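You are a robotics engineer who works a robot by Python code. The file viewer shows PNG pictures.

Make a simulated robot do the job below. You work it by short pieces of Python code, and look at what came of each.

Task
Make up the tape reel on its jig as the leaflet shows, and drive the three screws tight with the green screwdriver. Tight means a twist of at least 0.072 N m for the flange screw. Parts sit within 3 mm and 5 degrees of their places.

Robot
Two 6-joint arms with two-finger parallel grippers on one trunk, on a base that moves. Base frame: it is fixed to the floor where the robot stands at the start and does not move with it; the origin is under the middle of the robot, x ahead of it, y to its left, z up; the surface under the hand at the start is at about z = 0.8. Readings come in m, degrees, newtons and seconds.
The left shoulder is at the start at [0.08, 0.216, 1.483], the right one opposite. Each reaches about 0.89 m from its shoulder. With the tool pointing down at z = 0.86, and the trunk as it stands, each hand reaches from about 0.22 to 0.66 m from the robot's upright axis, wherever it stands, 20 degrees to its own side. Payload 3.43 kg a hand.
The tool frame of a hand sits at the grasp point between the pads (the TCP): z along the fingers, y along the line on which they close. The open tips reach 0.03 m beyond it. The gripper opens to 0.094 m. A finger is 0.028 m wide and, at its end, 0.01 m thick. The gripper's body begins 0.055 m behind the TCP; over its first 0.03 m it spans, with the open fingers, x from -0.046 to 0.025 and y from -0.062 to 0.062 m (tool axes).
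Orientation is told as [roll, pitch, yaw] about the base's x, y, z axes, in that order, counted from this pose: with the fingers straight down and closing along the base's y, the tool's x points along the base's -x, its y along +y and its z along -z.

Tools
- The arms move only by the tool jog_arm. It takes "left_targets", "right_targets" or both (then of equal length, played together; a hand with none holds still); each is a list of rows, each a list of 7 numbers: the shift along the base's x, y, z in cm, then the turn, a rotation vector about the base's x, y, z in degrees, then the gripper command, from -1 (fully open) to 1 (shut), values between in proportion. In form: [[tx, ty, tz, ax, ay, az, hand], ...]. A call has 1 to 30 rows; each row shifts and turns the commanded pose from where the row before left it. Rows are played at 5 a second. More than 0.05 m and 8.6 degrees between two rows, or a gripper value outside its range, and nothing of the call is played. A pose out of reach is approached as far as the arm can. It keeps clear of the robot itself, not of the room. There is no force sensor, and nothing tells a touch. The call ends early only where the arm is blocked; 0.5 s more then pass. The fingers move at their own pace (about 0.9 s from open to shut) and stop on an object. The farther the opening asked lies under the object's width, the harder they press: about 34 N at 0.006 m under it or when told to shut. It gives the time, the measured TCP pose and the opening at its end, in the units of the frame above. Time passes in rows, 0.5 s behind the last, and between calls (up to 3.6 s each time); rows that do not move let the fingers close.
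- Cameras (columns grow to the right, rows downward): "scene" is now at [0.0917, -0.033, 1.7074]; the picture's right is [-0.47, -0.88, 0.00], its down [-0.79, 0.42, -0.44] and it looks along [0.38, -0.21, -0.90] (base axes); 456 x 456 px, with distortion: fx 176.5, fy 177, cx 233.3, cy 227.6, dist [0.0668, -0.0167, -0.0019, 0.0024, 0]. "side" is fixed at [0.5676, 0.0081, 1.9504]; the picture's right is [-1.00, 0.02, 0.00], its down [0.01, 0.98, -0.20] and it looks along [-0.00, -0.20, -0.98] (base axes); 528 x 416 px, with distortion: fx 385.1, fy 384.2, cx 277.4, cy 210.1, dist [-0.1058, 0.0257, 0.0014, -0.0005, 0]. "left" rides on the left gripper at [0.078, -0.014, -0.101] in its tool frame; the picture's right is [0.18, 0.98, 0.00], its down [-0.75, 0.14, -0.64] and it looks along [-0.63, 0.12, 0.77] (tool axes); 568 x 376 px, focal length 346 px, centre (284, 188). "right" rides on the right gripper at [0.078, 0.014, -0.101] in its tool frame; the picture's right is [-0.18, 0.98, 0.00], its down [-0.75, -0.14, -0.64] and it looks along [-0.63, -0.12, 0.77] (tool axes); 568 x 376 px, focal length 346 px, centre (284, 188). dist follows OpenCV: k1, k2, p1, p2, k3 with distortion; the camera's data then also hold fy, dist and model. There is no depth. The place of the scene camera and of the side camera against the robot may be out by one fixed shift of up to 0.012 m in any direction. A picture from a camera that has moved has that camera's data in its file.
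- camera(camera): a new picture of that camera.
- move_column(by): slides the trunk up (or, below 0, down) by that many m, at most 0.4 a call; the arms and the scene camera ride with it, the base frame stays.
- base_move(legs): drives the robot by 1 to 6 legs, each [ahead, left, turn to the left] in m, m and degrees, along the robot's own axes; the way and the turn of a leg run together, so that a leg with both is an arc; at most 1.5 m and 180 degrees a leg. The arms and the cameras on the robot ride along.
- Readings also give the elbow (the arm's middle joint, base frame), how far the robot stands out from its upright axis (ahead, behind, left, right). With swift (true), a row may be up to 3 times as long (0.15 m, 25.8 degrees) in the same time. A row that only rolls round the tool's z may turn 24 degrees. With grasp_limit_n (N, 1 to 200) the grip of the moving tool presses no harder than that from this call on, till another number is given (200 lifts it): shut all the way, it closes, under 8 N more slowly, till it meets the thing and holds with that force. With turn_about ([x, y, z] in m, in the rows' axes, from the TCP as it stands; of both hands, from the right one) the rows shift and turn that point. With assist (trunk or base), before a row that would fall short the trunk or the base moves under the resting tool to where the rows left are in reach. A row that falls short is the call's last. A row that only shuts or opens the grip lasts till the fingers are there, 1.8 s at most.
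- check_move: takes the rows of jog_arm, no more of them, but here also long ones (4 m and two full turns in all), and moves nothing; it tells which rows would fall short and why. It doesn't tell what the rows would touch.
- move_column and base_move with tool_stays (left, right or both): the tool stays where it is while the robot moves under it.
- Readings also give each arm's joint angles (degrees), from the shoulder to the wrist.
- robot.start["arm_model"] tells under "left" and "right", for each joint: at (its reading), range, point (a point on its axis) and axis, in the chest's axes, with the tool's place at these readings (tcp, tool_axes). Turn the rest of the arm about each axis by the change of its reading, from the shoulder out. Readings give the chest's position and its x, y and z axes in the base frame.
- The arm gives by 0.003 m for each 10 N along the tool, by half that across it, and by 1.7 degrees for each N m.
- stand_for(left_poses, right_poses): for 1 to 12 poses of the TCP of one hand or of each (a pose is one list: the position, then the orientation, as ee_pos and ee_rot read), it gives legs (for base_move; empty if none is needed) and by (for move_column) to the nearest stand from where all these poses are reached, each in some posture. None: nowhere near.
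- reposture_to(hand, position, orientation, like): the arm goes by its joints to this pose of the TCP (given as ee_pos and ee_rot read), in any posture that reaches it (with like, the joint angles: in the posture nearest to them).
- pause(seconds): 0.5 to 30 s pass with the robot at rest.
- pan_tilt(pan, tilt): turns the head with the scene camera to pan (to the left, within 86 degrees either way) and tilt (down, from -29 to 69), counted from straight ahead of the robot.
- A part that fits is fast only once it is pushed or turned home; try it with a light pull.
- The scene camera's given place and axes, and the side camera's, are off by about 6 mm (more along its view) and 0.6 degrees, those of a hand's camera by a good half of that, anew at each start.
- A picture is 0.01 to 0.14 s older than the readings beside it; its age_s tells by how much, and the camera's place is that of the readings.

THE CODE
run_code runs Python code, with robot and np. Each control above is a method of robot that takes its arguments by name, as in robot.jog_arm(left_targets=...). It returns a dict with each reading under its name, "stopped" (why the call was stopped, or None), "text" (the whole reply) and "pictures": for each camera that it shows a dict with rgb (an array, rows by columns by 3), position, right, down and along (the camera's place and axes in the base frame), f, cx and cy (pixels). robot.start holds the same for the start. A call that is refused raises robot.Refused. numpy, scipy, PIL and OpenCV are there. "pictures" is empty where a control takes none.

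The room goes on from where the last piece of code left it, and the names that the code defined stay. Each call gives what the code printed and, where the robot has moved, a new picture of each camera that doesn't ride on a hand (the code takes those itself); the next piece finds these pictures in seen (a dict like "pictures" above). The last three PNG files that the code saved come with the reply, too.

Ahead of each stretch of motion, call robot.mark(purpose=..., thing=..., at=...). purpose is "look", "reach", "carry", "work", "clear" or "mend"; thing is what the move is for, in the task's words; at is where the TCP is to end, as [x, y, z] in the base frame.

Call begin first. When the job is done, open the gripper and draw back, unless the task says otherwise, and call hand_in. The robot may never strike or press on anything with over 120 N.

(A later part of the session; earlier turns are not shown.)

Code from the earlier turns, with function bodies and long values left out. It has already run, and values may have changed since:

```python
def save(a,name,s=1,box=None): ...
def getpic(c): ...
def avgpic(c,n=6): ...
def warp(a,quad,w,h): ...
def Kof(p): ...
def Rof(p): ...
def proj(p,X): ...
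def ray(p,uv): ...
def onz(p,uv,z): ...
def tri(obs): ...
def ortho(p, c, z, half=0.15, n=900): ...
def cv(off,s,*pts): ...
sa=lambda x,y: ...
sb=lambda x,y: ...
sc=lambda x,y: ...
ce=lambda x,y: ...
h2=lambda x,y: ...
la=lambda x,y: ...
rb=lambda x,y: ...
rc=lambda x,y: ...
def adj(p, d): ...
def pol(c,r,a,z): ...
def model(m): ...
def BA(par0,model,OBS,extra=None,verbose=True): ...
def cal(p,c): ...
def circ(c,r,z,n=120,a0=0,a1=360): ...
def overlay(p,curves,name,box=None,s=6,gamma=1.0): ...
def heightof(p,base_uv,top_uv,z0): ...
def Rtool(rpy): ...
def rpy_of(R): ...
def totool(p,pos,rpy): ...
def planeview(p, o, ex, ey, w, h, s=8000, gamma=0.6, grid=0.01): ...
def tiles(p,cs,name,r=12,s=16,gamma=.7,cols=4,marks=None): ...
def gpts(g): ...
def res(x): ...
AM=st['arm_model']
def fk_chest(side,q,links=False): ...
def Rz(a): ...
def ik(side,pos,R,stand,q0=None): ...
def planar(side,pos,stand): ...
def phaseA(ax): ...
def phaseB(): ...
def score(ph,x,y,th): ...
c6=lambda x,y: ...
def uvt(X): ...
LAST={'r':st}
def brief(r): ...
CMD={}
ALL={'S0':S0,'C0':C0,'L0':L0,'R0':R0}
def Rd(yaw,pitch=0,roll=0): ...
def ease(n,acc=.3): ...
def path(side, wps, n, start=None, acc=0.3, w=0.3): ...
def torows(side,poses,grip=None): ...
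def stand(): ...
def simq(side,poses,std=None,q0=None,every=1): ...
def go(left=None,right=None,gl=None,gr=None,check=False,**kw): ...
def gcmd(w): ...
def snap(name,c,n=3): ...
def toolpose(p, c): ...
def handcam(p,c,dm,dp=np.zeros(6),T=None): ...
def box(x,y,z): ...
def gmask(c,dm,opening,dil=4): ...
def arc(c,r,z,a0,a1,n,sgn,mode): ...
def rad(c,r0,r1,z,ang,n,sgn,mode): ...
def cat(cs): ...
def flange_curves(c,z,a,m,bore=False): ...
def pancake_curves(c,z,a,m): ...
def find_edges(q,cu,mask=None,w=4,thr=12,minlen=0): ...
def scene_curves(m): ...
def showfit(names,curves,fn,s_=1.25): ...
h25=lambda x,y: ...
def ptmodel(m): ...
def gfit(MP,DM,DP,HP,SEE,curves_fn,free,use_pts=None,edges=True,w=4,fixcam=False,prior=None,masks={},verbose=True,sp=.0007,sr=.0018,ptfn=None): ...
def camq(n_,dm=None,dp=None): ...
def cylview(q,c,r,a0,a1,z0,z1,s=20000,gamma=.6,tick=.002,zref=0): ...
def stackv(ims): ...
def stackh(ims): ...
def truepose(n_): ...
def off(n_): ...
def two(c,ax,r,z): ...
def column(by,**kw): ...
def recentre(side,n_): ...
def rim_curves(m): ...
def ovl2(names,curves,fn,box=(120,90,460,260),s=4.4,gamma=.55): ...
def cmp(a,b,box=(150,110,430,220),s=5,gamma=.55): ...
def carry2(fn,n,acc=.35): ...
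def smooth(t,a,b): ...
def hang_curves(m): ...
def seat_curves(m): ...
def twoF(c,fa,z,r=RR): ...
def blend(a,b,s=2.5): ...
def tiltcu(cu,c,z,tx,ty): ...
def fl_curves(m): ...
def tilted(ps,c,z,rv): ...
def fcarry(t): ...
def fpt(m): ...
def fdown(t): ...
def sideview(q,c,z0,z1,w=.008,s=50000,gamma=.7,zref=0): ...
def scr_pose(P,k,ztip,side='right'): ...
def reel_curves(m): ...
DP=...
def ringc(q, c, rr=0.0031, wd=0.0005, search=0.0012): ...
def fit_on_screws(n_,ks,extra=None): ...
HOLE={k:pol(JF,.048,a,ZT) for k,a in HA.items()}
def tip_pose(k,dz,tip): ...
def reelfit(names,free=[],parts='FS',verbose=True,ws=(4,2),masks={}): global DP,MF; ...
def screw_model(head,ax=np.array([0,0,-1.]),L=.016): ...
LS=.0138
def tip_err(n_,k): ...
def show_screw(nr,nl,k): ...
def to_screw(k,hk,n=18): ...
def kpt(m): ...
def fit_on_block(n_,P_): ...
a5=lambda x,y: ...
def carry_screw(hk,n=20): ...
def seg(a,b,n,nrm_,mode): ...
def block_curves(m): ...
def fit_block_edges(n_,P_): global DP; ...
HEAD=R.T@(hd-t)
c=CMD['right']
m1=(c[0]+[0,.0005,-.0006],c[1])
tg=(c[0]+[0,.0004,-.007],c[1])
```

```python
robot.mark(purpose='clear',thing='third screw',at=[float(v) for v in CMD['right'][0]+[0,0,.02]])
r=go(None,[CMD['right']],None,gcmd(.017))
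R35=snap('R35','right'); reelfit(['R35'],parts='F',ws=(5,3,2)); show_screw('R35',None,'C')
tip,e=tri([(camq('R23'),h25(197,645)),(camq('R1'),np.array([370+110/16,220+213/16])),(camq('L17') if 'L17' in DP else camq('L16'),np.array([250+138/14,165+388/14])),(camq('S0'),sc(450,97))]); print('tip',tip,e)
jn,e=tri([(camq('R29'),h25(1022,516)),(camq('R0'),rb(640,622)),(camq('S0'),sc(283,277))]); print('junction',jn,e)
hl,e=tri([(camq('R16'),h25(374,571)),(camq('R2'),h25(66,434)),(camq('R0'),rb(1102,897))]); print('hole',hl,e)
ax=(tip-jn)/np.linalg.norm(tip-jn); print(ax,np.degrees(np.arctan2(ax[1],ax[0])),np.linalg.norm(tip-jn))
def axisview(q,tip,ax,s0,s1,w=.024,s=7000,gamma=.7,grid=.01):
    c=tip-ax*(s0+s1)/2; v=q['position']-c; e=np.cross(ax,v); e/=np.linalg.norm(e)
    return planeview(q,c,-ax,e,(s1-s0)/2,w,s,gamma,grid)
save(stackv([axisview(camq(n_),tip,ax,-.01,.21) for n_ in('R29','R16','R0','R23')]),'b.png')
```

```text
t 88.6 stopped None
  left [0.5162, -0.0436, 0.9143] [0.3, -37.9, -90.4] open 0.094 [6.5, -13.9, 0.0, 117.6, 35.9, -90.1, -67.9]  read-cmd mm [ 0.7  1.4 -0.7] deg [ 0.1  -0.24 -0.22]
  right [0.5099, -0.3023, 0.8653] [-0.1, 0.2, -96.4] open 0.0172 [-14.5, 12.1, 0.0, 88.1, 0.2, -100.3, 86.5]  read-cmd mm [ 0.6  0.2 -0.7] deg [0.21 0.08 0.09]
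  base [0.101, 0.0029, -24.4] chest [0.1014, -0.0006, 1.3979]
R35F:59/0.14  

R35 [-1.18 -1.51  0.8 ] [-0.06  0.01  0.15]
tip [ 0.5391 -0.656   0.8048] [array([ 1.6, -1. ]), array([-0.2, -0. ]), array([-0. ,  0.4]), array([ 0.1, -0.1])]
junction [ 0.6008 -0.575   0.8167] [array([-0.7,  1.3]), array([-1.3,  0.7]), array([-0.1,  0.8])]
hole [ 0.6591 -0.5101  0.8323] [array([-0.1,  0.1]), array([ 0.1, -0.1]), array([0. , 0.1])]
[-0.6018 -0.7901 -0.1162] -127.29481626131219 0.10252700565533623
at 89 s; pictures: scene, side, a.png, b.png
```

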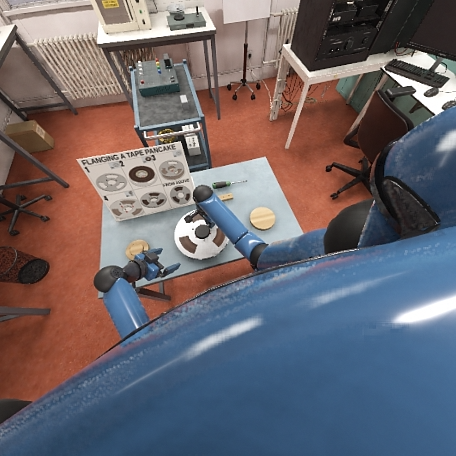

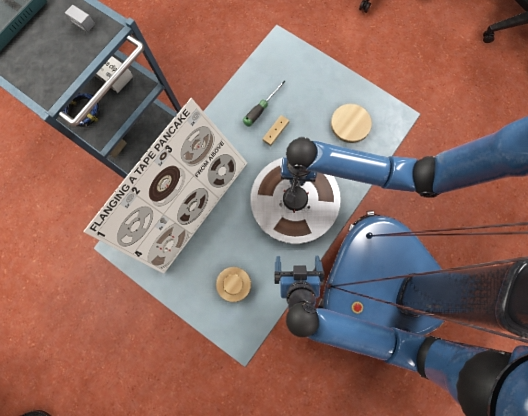

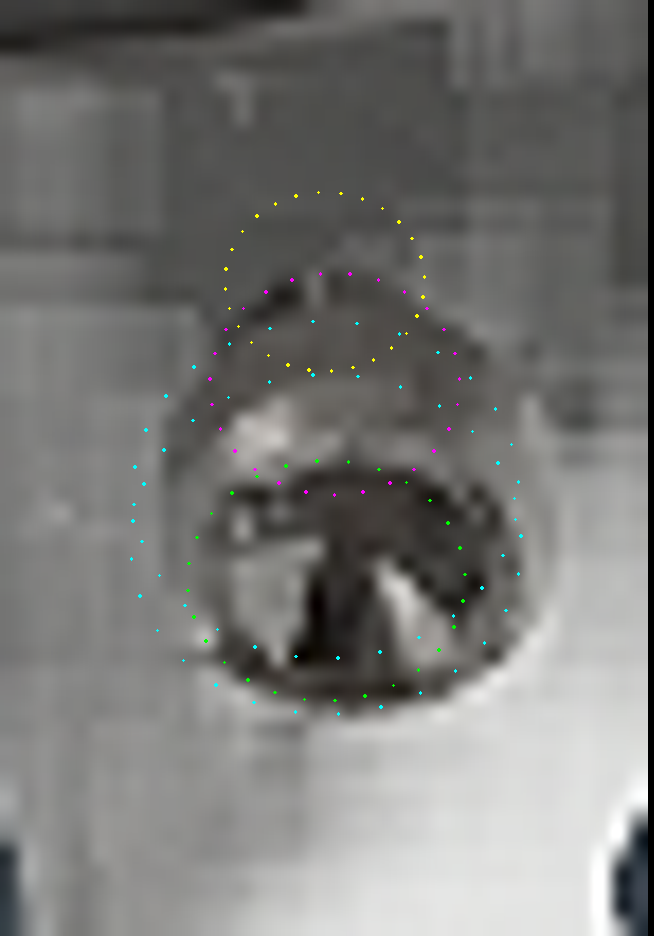

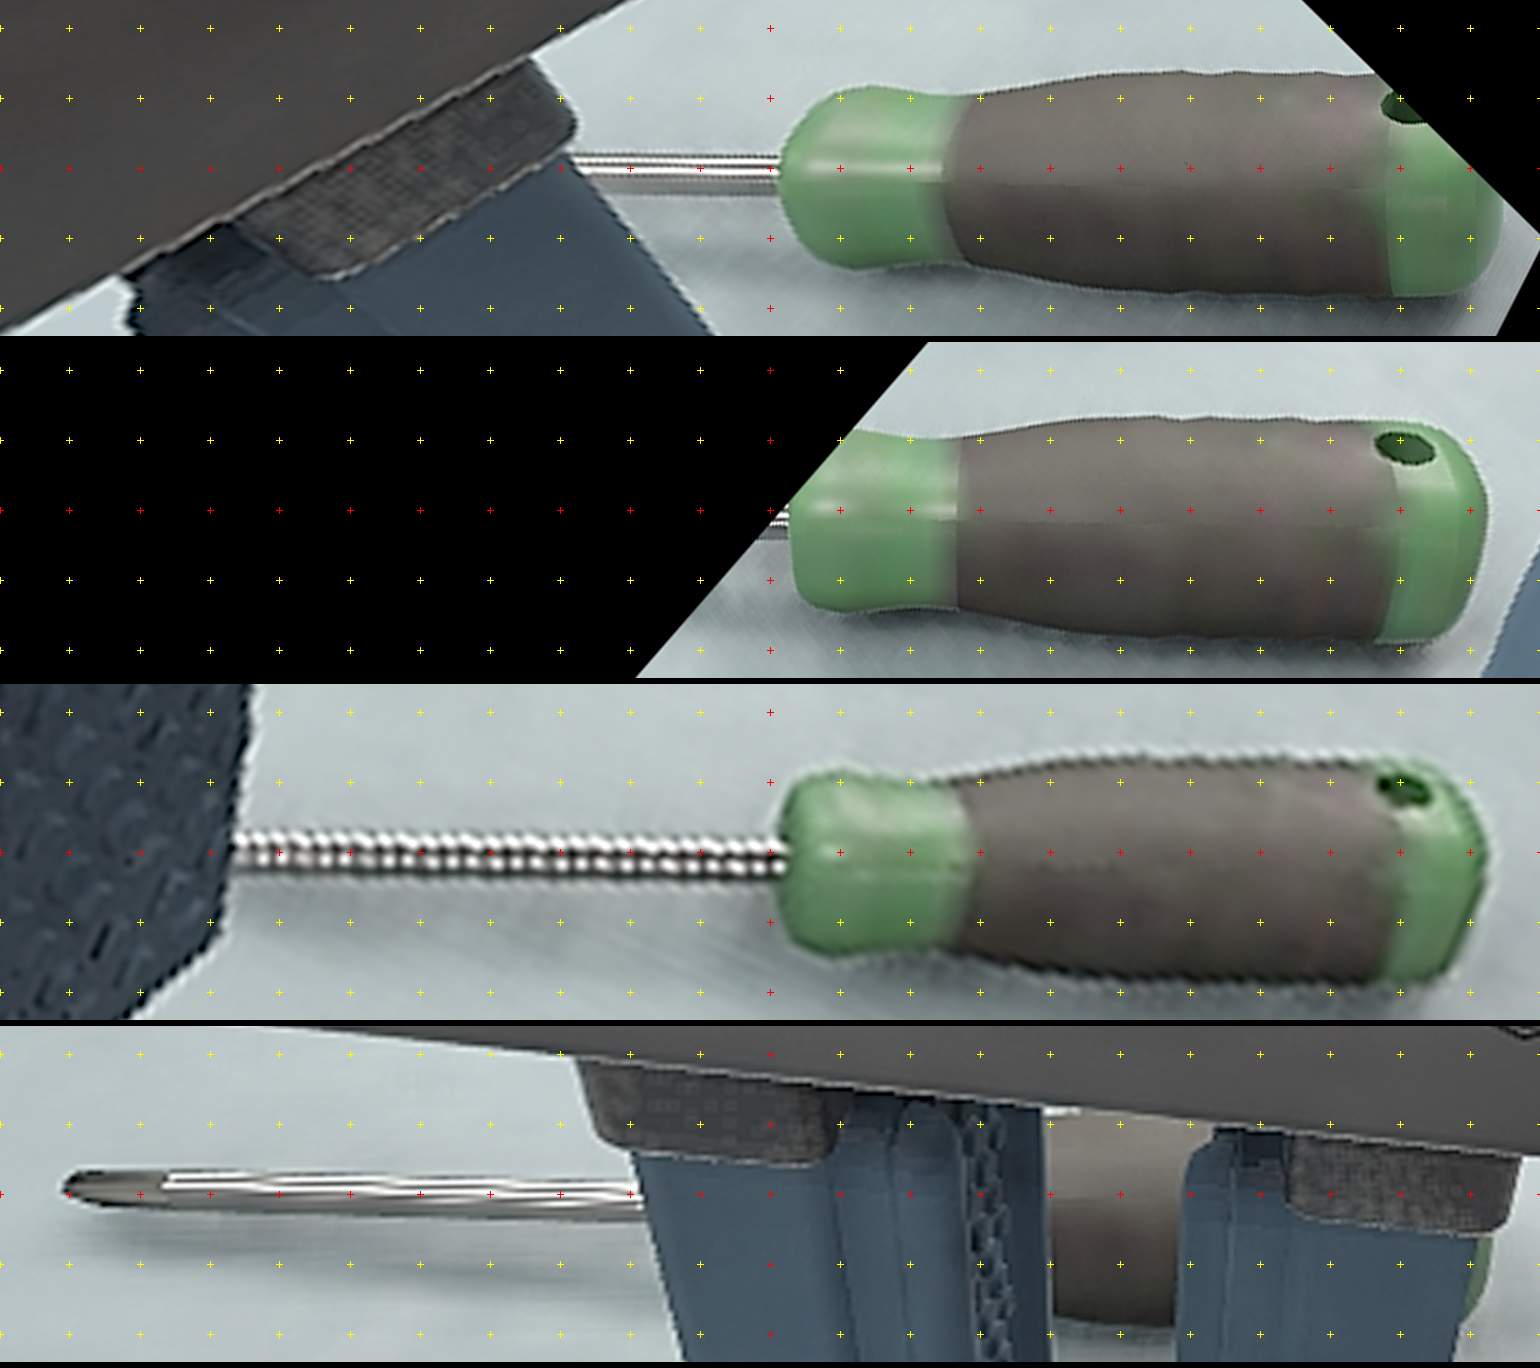

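```python
p=snap('S17','scene'); q=snap('D17','side')
from PIL import Image
a=Image.fromarray(np.clip(p['rgb'],0,255).astype('uint8')).resize((912,912),Image.LANCZOS); a.save('scene.png')
a=Image.fromarray(np.clip(q['rgb'],0,255).astype('uint8')).resize((1056,832),Image.LANCZOS); a.save('side.png')
print(AM['left']['range'],AM['right']['range'])
print([k for k in ALL])
```

```text
[[-107.0, 107.0], [-66.0, 124.0], [0.0, 0.0], [2.0, 147.0], [-164.0, 164.0], [-115.0, 115.0], [-172.0, 172.0]] [[-107.0, 107.0], [-66.0, 124.0], [0.0, 0.0], [2.0, 147.0], [-164.0, 164.0], [-115.0, 115.0], [-172.0, 172.0]]
['S0', 'C0', 'L0', 'R0', 'L1', 'R1', 'S1', 'L2', 'R2', 'S2', 'L3', 'R3', 'L4', 'R4', 'L5', 'R5', 'S5', 'L6', 'R6', 'S6', 'L7', 'R7', 'S7', 'L8', 'R8', 'S8', 'L9', 'R9', 'S9', 'L10', 'R10', 'L11', 'R11', 'L12', 'R12', 'L13', 'R13', 'L14', 'R14', 'S14', 'L15', 'R15', 'S15', 'L16', 'R16', 'S16', 'R17', 'L17', 'R18', 'L18', 'R19', 'L19', 'R20', 'L20', 'R21', 'L21', 'R22', 'R23', 'L23', 'R24', 'R25', 'L25', 'R26', 'L26', 'R27', 'L27', 'R28', 'R29', 'L29', 'R30', 'R31', 'L31', 'R32', 'L32', 'R33', 'L33', 'R34', 'L34', 'R35', 'S17', 'D17']
at 89 s; pictures: scene.png, side.png
```

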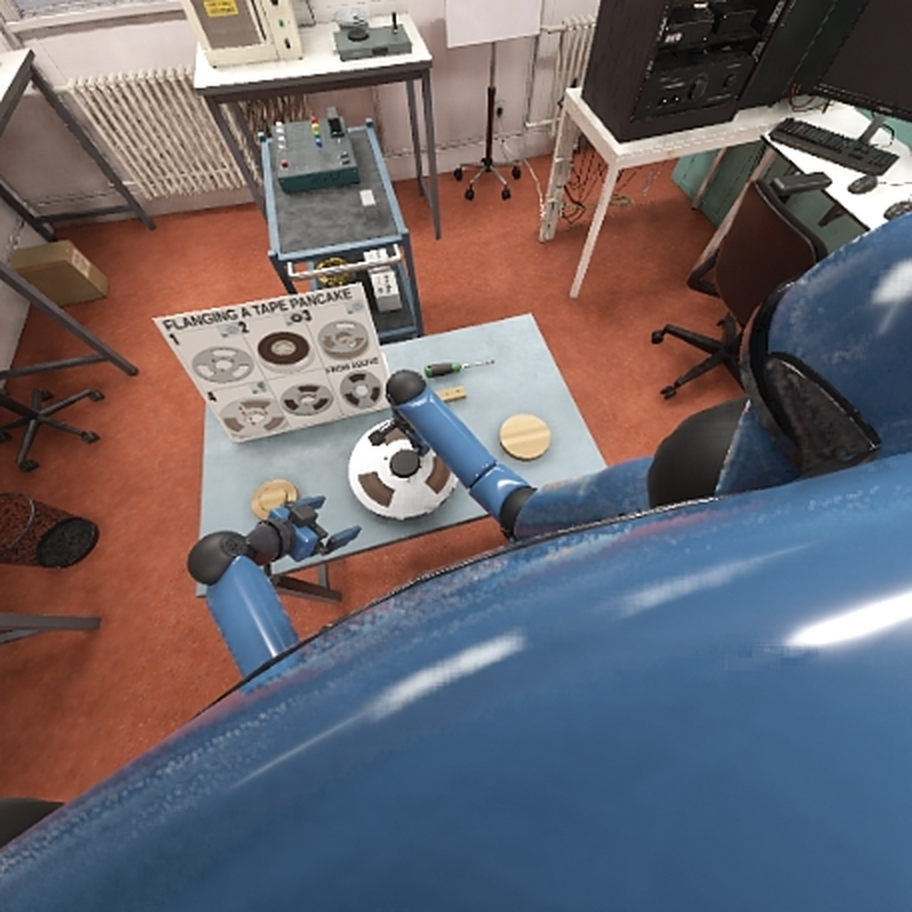

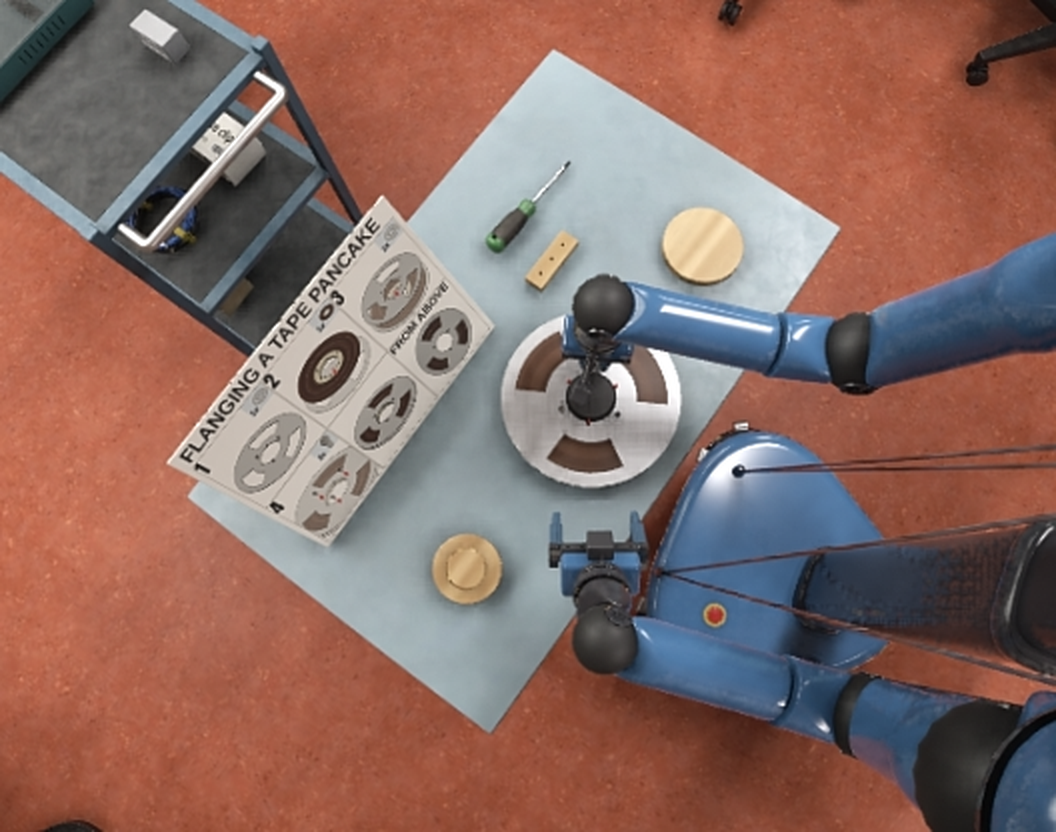

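```python
print(stand(), robot.start['chest position'])
hd=-127.3; u=np.array([np.cos(np.radians(hd+180)),np.sin(np.radians(hd+180)),0])
G=np.array([tip[0],tip[1],0])+u*0.122; print(G)
st=stand()
for zc,z in [(1.398,0.95),(1.28,0.832),(1.30,0.832)]:
    print(zc,z,ik('right',[G[0],G[1],z],Rd(hd),(st[0],st[1],st[2],zc),LAST['r']['right_joint angles']))
# horizontal hand: fingers toward heading h, camera on top
def Rh(h,down=0.):
    z=np.array([np.cos(np.radians(h))*np.cos(np.radians(down)),np.sin(np.radians(h))*np.cos(np.radians(down)),-np.sin(np.radians(down))])
    x=np.array([0,0,1.])-z*z[2]; x/=np.linalg.norm(x); return np.c_[x,np.cross(z,x),z]
for zc in (1.45,1.49):
  S=(st[0],st[1],st[2],zc)
  for h in (20,35,50):
    R=Rh(h,5.5); p=np.array([0.51,-0.297,0.997])-R[:,2]*0.018
    print(zc,h,ik('right',p,R,S,[-14,20,0,80,-90,-90,0]))
    p2=p-R[:,2]*0.06+[0,0,-0.10]; print('    obs',ik('right',p2,Rh(h,15),S,[-14,20,0,80,-90,-90,0]))
  for k in 'ABC':
    for z in (1.01,1.05,1.10):
      print(zc,k,z,ik('left',[HOLE[k][0],HOLE[k][1],z],Rd(-45),S,[-35,30,0,60,0,-90,0]))
```

```text
(0.1014, -0.0006, -24.4, 1.3979) [0.0014, -0.0008, 1.4839]
[ 0.613 -0.559  0.   ]
1.398 0.95 (array([  7.5361,  51.2617,   0.    ,  37.2305,   0.0072, -88.4957,  95.363 ]), np.float64(2.3555726702908766e-14), np.float64(26.504287214883476))
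1.28 0.832 (array([  7.5361,  51.2617,   0.    ,  37.2305,   0.0072, -88.4957,  95.363 ]), np.float64(2.488683226148134e-14), np.float64(26.504287214883462))
1.3 0.832 (array([  7.536 ,  52.8775,   0.    ,  30.3775,   0.0069, -83.2584,  95.3631]), np.float64(7.384556423616269e-14), np.float64(28.37746235132571))
1.45 20 (array([  9.0725, -14.0689,   0.    ,  97.8333, -92.2056,  53.1828, -93.68  ]), np.float64(1.4501979849161236e-14), np.float64(49.166667589672485))
    obs (array([  19.8028,  -15.1533,    0.    ,   87.1635,   82.378 ,  -61.3331, -282.5738]), np.float64(2.989957339624365e-14), np.float64(-110.57381991982015))
1.45 35 (array([  14.2523,   -6.002 ,    0.    ,   90.4555, -454.0827,   73.2623,  265.8489]), np.float64(2.0614413655788206e-13), np.float64(-290.08272884460905))
    obs (array([  24.1078,   -4.5631,    0.    ,   77.499 , -282.6477,  -79.6116,   74.9564]), np.float64(2.7555346346637674e-14), np.float64(-118.64773903361674))
1.45 50 (array([  15.6254,    3.2303,    0.    ,   80.368 , -275.4638,  -89.4148,   83.6352]), np.float64(4.4224791811876656e-14), np.float64(-111.46377602723163))
    obs (array([  23.9103,    7.5897,    0.    ,   63.4001, -286.8856,  -92.7358,   69.4973]), np.float64(4.8679192690427366e-14), np.float64(-122.88555451051423))
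1.45 A 1.01 (array([ -28.6147,   24.2872,    0.    ,   86.8272,    0.006 , -111.1246,    8.0169]), np.float64(3.141731142177557e-14), np.float64(3.875393436770821))
1.45 A 1.05 (array([ -28.6147,   26.2466,    0.    ,   91.183 ,    0.0063, -117.4398,    8.0176]), np.float64(1.2782325687816298e-14), np.float64(-2.4398159808183806))
1.45 A 1.1 (array([ -28.6147,   29.5585,    0.    ,   95.425 ,    0.0068, -124.9936,    8.0185]), np.float64(1.2016873142800701e-14), np.float64(-9.993611691597835))
1.45 B 1.01 (array([ -36.5087,   16.1759,    0.    ,   99.1759,    0.0081, -115.3617,   15.9121]), np.float64(2.6825381913404182e-14), np.float64(-0.3617464415325031))
1.45 B 1.05 (array([ -36.5085,   18.5338,    0.    ,  103.4126,    0.0086, -121.9564,   15.913 ]), np.float64(8.627063500924427e-15), np.float64(-6.95640965538162))
1.45 B 1.1 (array([ -36.5082,   22.3917,    0.    ,  107.606 ,    0.0095, -130.0077,   15.9144]), np.float64(3.013547723353134e-14), np.float64(-15.007735739248517))
1.45 C 1.01 (array([ -37.3962,   29.1324,    0.    ,   78.9343,    0.0079, -108.0767,   16.7986]), np.float64(2.5814618364426413e-14), np.float64(6.92331827883072))
1.45 C 1.05 (array([ -37.396 ,   30.8279,    0.    ,   83.4802,    0.0082, -114.318 ,   16.7994]), np.float64(1.9564789181875876e-14), np.float64(0.6819638045866014))
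1.45 C 1.1 (array([ -37.3958,   33.8188,    0.    ,   87.8549,    0.0088, -121.6837,   16.8004]), np.float64(1.3984088497517896e-14), np.float64(-6.68366270497998))
1.49 20 (array([   9.0733,  -12.2595,    0.    ,   88.8184,  -86.8084,   53.2441, -102.6805]), np.float64(5.476046191051501e-14), np.float64(53.74051704881021))
    obs (array([  19.8021,  -11.9509,    0.    ,   76.3616,   86.5835,  -60.5995, -291.2267]), np.float64(3.585793308379398e-14), np.float64(-119.226747499373))
1.49 35 (array([  14.2525,   -4.1976,    0.    ,   81.1644, -451.8029,   72.8762,  258.0328]), np.float64(6.273293399622963e-14), np.float64(-287.8028838809477))
    obs (array([  24.108 ,   -1.1359,    0.    ,   65.7251, -281.021 ,  -77.8962,   66.6275]), np.float64(1.7097830096396326e-14), np.float64(-117.02102207024626))
1.49 50 (array([  15.6255,    5.2977,    0.    ,   70.3661, -275.3317,  -88.6665,   75.7349]), np.float64(5.108960231869079e-14), np.float64(-111.33172332060843))
    obs (array([  23.9107,   12.2435,    0.    ,   48.7277, -287.099 ,  -89.8005,   59.9149]), np.float64(1.6291300344119285e-14), np.float64(-123.09902218404375))
1.49 A 1.01 (array([ -28.6147,   23.002 ,    0.    ,   81.5357,    0.0057, -104.5479,    8.0162]), np.float64(1.6504653238390002e-14), np.float64(10.452099696167494))
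1.49 A 1.05 (array([ -28.6147,   24.2872,    0.    ,   86.8272,    0.006 , -111.1246,    8.0169]), np.float64(3.141731142177557e-14), np.float64(3.875393436770821))
1.49 A 1.1 (array([ -28.6147,   26.8349,    0.    ,   92.1357,    0.0064, -118.9809,    8.0178]), np.float64(1.336510287738956e-14), np.float64(-3.980852515587415))
1.49 B 1.01 (array([ -36.5089,   14.5021,    0.    ,   94.1261,    0.0077, -108.6382,   15.9113]), np.float64(1.7757404335514166e-14), np.float64(6.36177405493801))
1.49 B 1.05 (array([ -36.5087,   16.1759,    0.    ,   99.1759,    0.0081, -115.3617,   15.9121]), np.float64(2.6825381913404182e-14), np.float64(-0.3617464415325031))
1.49 B 1.1 (array([ -36.5084,   19.2264,    0.    ,  104.3486,    0.0088, -123.585 ,   15.9133]), np.float64(1.7377408792877975e-14), np.float64(-8.584971998012449))
1.49 C 1.01 (array([ -37.3963,   28.1402,    0.    ,   73.3276,    0.0077, -101.4777,   16.7979]), np.float64(1.1272350361222899e-14), np.float64(13.522255831886966))
1.49 C 1.05 (array([ -37.3962,   29.1324,    0.    ,   78.9343,    0.0079, -108.0767,   16.7986]), np.float64(2.5814618364426413e-14), np.float64(6.92331827883072))
1.49 C 1.1 (array([ -37.3959,   31.352 ,    0.    ,   84.4669,    0.0083, -115.8289,   16.7996]), np.float64(1.6895421492032057e-14), np.float64(-0.8289146960950973))
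at 89 s; pictures: none, as the robot has not moved
```

```python
p0,R0=CMD['right']
PG=np.array([G[0],G[1],0.945])
wr=[(p0+[0,0,0.012],R0),(p0+[0.001,-0.004,0.032],R0),(np.array([0.555,-0.42,0.94]),Rd(-112)),(PG,Rd(hd))]
pr=path('right',wr,15)
pl=path('left',[(np.array([0.505,-0.07,1.0]),Rd(-75,-30))],15)
gr=[gcmd(0.017)]*4+list(np.linspace(gcmd(0.017),gcmd(0.046),7))+[gcmd(0.046)]*4
print(np.round([p for p,_ in pr],4))
print(simq('right',pr,every=4).round(1)); print(simq('left',pl,every=4).round(1))
import inspect
go(pl,pr,gcmd(0.094),gr,check=True)
```

```text
[[ 0.5093 -0.3025  0.8713]
 [ 0.5095 -0.3034  0.8875]
 [ 0.5115 -0.3104  0.9036]
 [ 0.5171 -0.3259  0.9158]
 [ 0.5262 -0.3491  0.926 ]
 [ 0.537  -0.3758  0.9335]
 [ 0.5481 -0.403   0.9383]
 [ 0.558  -0.4275  0.9405]
 [ 0.5677 -0.4512  0.9419]
 [ 0.5777 -0.4753  0.9431]
 [ 0.5879 -0.4997  0.944 ]
 [ 0.5977 -0.5229  0.9446]
 [ 0.6058 -0.542   0.9449]
 [ 0.6112 -0.5546  0.945 ]
 [ 0.613  -0.559   0.945 ]]
[[ -14.7   12.     0.    89.1    0.  -101.1   86.8    0.    13.9]
 [  -9.3   17.5    0.    91.2    0.  -108.8   86.4    0.     6.2]
 [   0.2   30.2    0.    74.2    0.  -104.4   91.6    0.    10.6]
 [   6.5   46.6    0.    45.4    0.   -92.    94.6    0.    23. ]
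 [   7.5   51.5    0.    35.8    0.   -87.3   95.4    0.    27.7]]
[[  6.3 -14.1   0.  118.   35.7 -90.1 -67.1   0.   24.9]
 [  2.7 -14.2   0.  123.2  31.7 -91.4 -58.1   0.   23.6]
 [ -2.  -13.4   0.  128.9  26.4 -94.4 -47.    0.   18.1]
 [ -6.6 -11.5   0.  133.3  21.2 -98.7 -37.2   0.   13.7]
 [ -7.5 -11.    0.  134.1  20.3 -99.6 -35.5   0.   12.9]]
left_targets 15 max step cm 0.76 deg 1.44
right_targets 15 max step cm 2.98 deg 4.03
every row is in reach
at 89 s; pictures: scene, side
```

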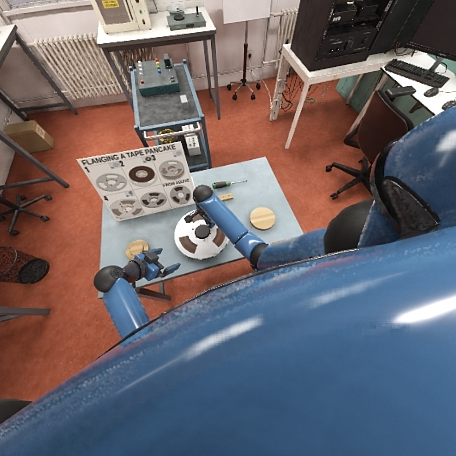

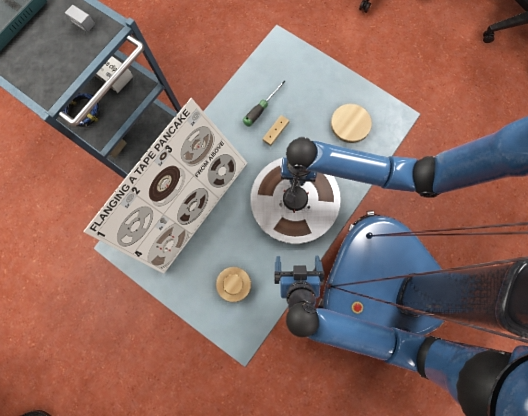

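```python
robot.mark(purpose='reach',thing='green screwdriver',at=[float(G[0]),float(G[1]),0.833])
r=go(pl,pr,gcmd(0.094),gr)
p=snap('R36','right'); l=snap('L36','left')
save(p['rgb'],'r.png',2); save(l['rgb'],'l.png',2)
print(r['chest position'])
```

```text
t 92.0 stopped None
  left [0.506, -0.0694, 0.9991] [0.4, -30.1, -75.4] open 0.094 [-7.4, -10.8, 0.0, 133.9, 20.2, -99.6, -35.9]  read-cmd mm [ 1.   0.6 -0.9] deg [-0.01 -0.36 -0.2 ]
  right [0.6156, -0.5573, 0.9441] [0.1, -0.2, -127.2] open 0.0462 [7.2, 52.5, 0.0, 33.9, -0.2, -86.3, 95.6]  read-cmd mm [ 2.6  1.7 -0.9] deg [-0.22  0.04  0.1 ]
  base [0.1011, 0.0029, -24.4] chest [0.1012, -0.0006, 1.3979]
[0.1012, -0.0006, 1.3979]
at 92 s; pictures: scene, side, r.png, l.png
```

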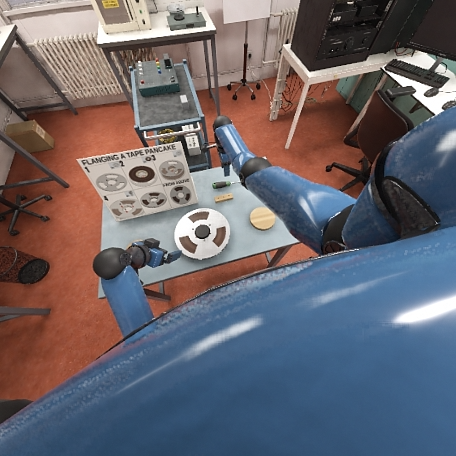

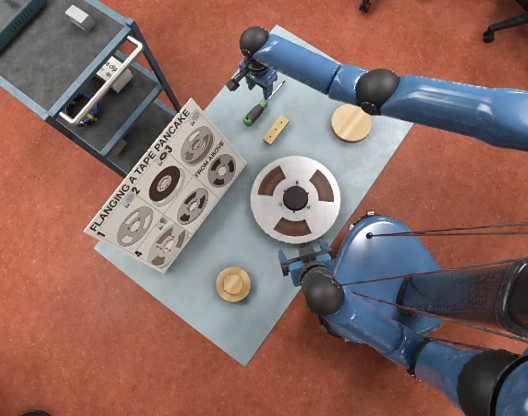

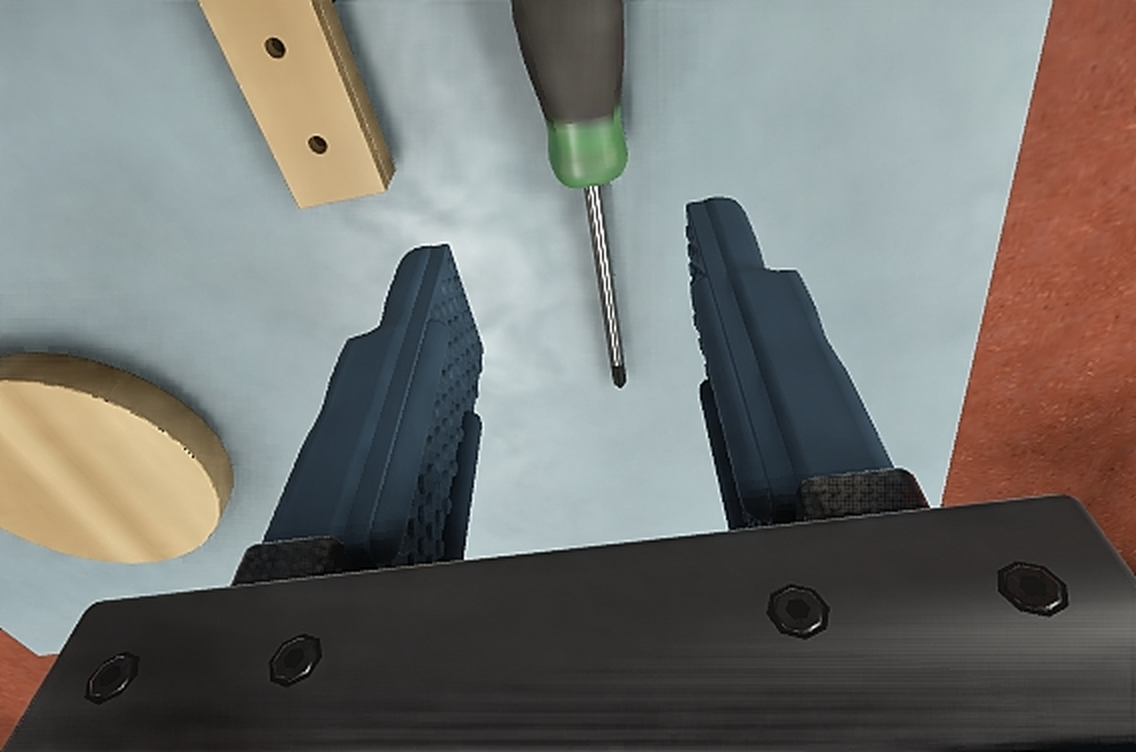

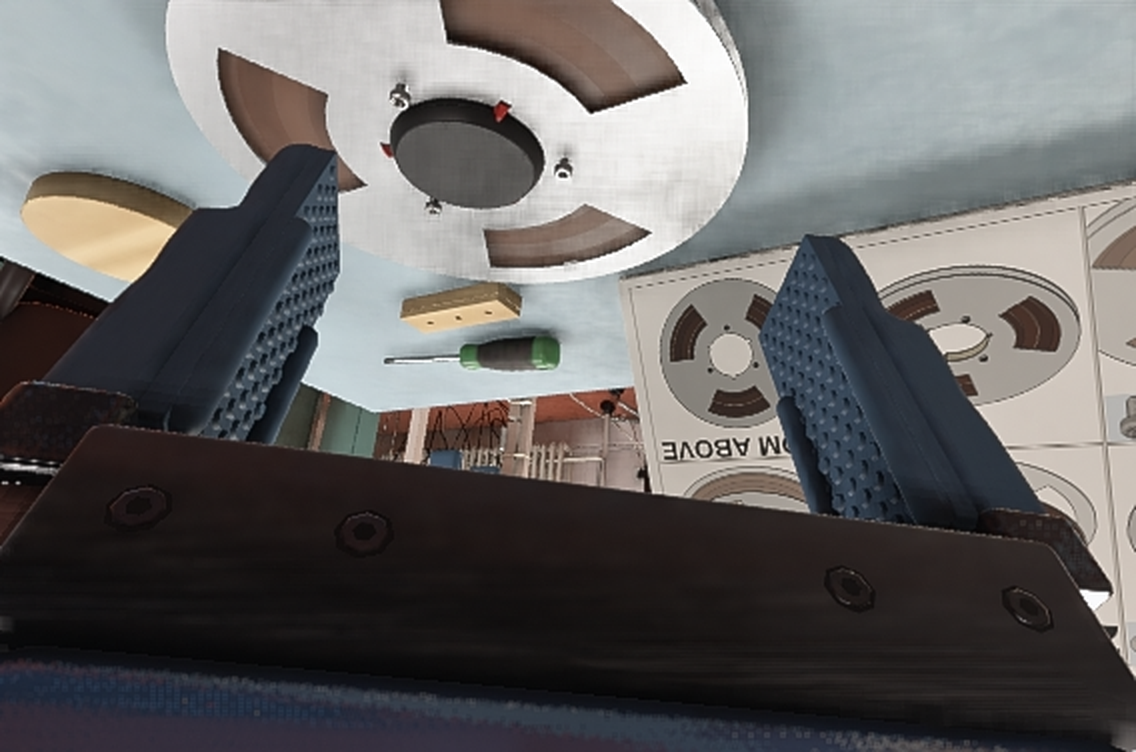

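```python
q=camq('R36')
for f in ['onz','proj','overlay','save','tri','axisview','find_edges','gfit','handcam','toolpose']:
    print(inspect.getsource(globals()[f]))
t_,R_=truepose('R36')
for nm,uv,zs in [('tip',(309.8,193.8),(0.8025,0.805)),('jn',(296.3,92.5),(0.812,0.815)),('neck',(292.3,60),(0.815,0.818)),('mid',(284,2),(0.817,0.82))]:
    for z in zs:
        P=onz(q,uv,z); print(nm,z,P.round(4),'tool',(R_.T@(P-t_)*1000).round(1))
save(p['rgb'],'r.png',5,(230,0,370,210))
```

```text
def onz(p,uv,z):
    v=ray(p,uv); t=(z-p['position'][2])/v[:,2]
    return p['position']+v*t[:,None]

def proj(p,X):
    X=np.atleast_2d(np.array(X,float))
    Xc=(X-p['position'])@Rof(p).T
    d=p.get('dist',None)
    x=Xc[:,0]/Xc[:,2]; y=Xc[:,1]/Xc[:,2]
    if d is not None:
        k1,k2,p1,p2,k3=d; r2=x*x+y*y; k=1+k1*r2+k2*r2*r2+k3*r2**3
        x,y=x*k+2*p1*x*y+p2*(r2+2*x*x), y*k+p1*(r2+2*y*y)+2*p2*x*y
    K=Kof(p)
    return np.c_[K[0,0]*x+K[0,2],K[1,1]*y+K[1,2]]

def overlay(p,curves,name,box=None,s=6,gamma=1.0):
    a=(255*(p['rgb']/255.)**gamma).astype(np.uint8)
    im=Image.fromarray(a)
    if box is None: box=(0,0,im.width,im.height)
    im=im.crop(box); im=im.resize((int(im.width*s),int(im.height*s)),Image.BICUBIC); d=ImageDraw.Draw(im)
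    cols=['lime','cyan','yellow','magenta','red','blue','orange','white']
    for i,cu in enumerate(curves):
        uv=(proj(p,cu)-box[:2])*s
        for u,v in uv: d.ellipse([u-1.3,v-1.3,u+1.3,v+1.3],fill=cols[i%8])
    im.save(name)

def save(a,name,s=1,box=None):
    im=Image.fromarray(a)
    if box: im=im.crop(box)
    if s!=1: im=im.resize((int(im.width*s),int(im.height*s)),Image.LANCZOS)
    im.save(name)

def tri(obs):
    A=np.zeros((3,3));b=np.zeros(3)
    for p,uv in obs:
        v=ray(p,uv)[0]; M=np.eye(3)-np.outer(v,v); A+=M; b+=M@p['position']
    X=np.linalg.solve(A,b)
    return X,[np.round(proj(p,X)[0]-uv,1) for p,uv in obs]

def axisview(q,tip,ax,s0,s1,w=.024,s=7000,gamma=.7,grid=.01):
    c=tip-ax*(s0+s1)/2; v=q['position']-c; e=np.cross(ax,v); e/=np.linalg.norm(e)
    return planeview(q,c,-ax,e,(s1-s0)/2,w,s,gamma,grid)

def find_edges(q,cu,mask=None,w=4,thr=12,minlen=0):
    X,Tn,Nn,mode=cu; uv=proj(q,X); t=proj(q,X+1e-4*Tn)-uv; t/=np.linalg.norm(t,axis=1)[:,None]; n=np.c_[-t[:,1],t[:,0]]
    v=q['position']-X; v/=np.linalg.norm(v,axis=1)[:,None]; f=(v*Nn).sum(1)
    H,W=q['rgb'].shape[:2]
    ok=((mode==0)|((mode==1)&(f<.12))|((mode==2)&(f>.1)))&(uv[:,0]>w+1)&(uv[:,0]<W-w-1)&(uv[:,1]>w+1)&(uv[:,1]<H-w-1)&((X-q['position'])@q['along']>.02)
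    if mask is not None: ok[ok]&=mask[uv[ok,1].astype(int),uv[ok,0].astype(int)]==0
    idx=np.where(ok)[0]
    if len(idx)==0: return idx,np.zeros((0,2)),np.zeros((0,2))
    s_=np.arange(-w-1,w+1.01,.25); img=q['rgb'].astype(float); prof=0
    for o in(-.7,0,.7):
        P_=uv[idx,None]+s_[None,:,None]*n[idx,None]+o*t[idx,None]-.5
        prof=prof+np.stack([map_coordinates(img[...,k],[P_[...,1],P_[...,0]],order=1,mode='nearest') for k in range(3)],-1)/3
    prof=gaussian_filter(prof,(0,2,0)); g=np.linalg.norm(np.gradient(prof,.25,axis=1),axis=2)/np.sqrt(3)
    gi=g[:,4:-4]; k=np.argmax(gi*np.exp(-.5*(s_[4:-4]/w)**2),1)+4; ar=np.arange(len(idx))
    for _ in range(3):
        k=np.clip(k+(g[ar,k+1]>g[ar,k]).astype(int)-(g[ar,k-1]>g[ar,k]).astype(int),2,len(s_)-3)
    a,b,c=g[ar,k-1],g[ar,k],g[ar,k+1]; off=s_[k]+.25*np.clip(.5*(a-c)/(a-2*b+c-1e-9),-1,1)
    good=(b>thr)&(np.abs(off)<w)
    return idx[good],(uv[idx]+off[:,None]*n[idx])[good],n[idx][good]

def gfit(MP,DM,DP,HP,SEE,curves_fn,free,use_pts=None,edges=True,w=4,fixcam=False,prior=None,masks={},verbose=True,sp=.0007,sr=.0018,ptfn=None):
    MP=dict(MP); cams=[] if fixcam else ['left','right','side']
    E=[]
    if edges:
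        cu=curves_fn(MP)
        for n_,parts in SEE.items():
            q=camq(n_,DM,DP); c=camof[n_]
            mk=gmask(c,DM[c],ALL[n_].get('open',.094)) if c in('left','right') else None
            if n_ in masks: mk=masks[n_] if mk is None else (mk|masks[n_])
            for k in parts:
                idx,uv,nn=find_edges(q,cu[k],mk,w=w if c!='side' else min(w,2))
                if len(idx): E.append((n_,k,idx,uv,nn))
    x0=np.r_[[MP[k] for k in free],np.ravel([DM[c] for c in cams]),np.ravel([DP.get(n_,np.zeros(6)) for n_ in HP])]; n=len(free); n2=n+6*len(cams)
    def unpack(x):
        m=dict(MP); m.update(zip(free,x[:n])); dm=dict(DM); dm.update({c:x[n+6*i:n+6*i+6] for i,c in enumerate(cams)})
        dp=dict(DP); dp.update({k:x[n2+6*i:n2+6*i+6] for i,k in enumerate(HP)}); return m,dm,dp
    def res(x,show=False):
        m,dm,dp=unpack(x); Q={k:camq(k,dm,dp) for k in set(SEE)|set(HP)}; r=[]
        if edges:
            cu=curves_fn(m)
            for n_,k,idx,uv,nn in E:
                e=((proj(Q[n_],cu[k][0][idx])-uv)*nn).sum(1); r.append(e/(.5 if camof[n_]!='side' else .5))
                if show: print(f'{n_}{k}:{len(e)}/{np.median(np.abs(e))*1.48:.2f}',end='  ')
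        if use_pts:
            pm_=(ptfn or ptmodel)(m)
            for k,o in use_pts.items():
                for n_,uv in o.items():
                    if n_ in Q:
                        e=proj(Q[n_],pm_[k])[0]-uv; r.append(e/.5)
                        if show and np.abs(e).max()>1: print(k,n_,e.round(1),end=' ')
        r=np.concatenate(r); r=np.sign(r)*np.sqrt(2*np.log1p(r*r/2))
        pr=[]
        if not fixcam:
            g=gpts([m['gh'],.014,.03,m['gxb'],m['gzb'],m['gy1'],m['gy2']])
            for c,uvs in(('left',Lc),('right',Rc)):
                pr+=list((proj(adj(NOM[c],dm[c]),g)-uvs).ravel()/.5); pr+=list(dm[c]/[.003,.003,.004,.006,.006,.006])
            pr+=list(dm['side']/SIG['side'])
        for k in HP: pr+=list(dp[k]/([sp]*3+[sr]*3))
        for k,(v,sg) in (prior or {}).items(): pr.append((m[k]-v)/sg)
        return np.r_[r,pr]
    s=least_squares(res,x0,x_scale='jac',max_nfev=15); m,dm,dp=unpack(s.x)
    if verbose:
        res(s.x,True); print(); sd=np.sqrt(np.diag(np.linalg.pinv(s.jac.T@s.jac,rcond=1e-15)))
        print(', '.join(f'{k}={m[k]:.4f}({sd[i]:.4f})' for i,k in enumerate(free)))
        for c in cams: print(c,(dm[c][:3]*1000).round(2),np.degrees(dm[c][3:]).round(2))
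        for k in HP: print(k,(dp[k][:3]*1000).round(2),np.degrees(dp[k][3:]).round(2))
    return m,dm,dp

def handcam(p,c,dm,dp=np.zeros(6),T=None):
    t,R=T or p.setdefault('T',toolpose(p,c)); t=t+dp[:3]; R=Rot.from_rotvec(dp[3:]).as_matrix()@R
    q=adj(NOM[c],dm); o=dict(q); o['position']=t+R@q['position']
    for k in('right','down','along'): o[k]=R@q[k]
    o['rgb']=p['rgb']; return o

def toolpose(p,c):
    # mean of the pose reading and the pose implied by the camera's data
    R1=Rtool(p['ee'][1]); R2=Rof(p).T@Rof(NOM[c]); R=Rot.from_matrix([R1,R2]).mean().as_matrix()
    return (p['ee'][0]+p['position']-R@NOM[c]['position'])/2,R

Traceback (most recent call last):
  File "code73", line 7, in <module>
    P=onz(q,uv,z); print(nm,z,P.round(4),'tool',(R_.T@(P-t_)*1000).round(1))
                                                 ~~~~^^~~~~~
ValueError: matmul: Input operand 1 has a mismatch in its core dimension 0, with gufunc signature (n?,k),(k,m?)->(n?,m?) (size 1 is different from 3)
at 92 s; pictures: none, as the robot has not moved
```

```python
for nm,uv,zs in [('tip',(309.8,193.8),(0.8025,0.805)),('jn',(296.3,92.5),(0.812,0.815)),('neck',(292.3,60),(0.815,0.818)),('mid',(284,2),(0.817,0.82))]:
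    for z in zs:
        P=onz(q,uv,z)[0]; print(nm,z,P.round(4),'tool',(R_.T@(P-t_)*1000).round(1))
save(p['rgb'],'r.png',5,(230,0,370,210))
save(l['rgb'],'l.png',8,(180,155,300,200))
```

```text
tip 0.8025 [ 0.5383 -0.6576  0.8025] tool [-126.2   -1.9  141.7]
tip 0.805 [ 0.5397 -0.656   0.805 ] tool [-124.1   -1.8  139.2]
jn 0.812 [ 0.6031 -0.5789  0.812 ] tool [-24.4   2.  131.9]
jn 0.815 [ 0.604  -0.5779  0.815 ] tool [-23.1   2.1 128.9]
neck 0.815 [ 0.6183 -0.5608  0.815 ] tool [ -0.8   3.1 128.8]
neck 0.818 [ 0.619 -0.56   0.818] tool [  0.3   3.2 125.8]
mid 0.817 [ 0.6399 -0.534   0.817 ] tool [ 33.6   4.1 126.7]
mid 0.82 [ 0.6403 -0.5336  0.82  ] tool [ 34.2   4.2 123.7]
at 92 s; pictures: r.png, l.png
```

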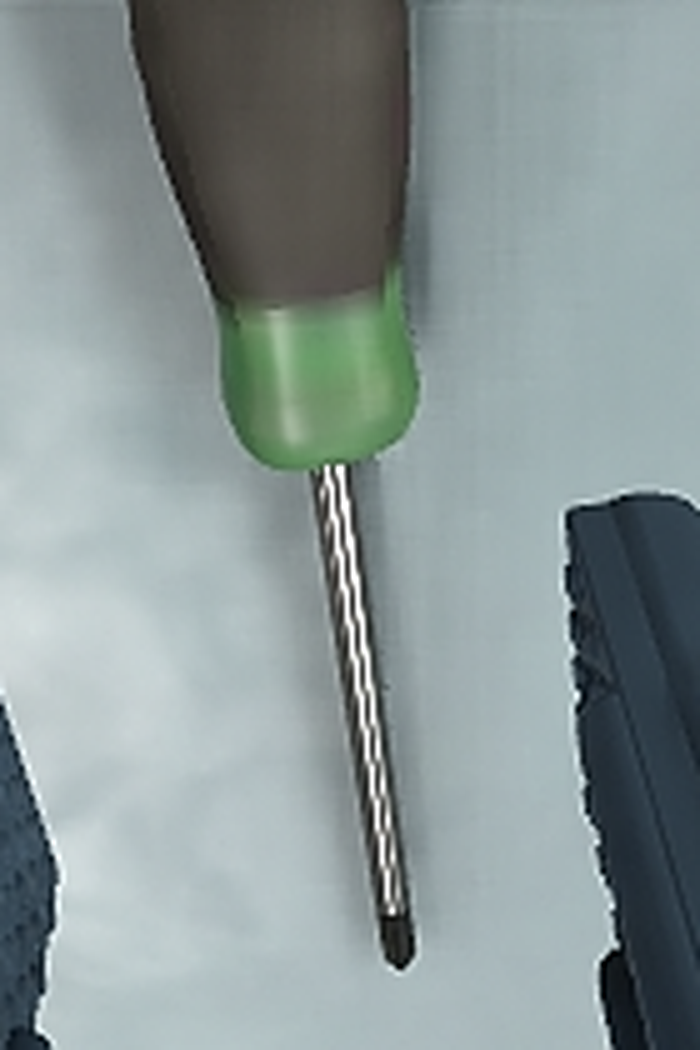

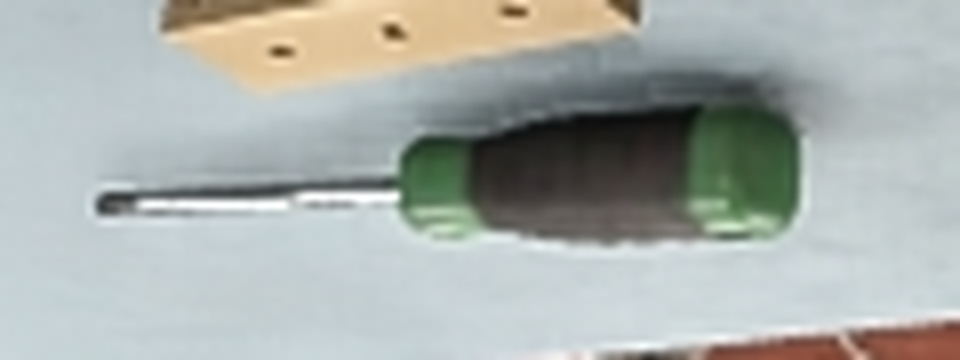

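```python
hd=-129.4; u=np.array([np.cos(np.radians(hd+180)),np.sin(np.radians(hd+180)),0])
TIP0=np.array([0.5391,-0.6566,0.803]); G=TIP0*[1,1,0]+u*0.128
robot.mark(purpose='reach',thing='green screwdriver',at=[float(G[0]),float(G[1]),0.833])
r=column(-0.103)
p=snap('R37','right'); l=snap('L37','left')
save(p['rgb'],'r.png',2); save(l['rgb'],'l.png',2)
print(off('R37'),truepose('R37')[0])
```

```text
t 93.8 stopped None
  left [0.5062, -0.0689, 0.8972] [0.4, -30.1, -75.4] open 0.094 [-7.4, -10.8, 0.0, 133.9, 20.3, -99.6, -35.9]  read-cmd mm [1.2 1.1 0.2] deg [-0.01 -0.36 -0.2 ]
  right [0.6159, -0.557, 0.8413] [0.2, -0.2, -127.2] open 0.0462 [7.3, 52.3, 0.0, 34.2, -0.2, -86.4, 95.5]  read-cmd mm [ 2.9  2.  -0.7] deg [-0.28 -0.04  0.1 ]
  base [0.1011, 0.0029, -24.4] chest [0.1014, 0.0006, 1.2957]
(array([ 2.6232,  1.2386, -1.1351]), array([-0.254 , -0.0088,  0.1121])) [ 0.6157 -0.5577  0.8409]
at 94 s; pictures: scene, side, r.png, l.png
```

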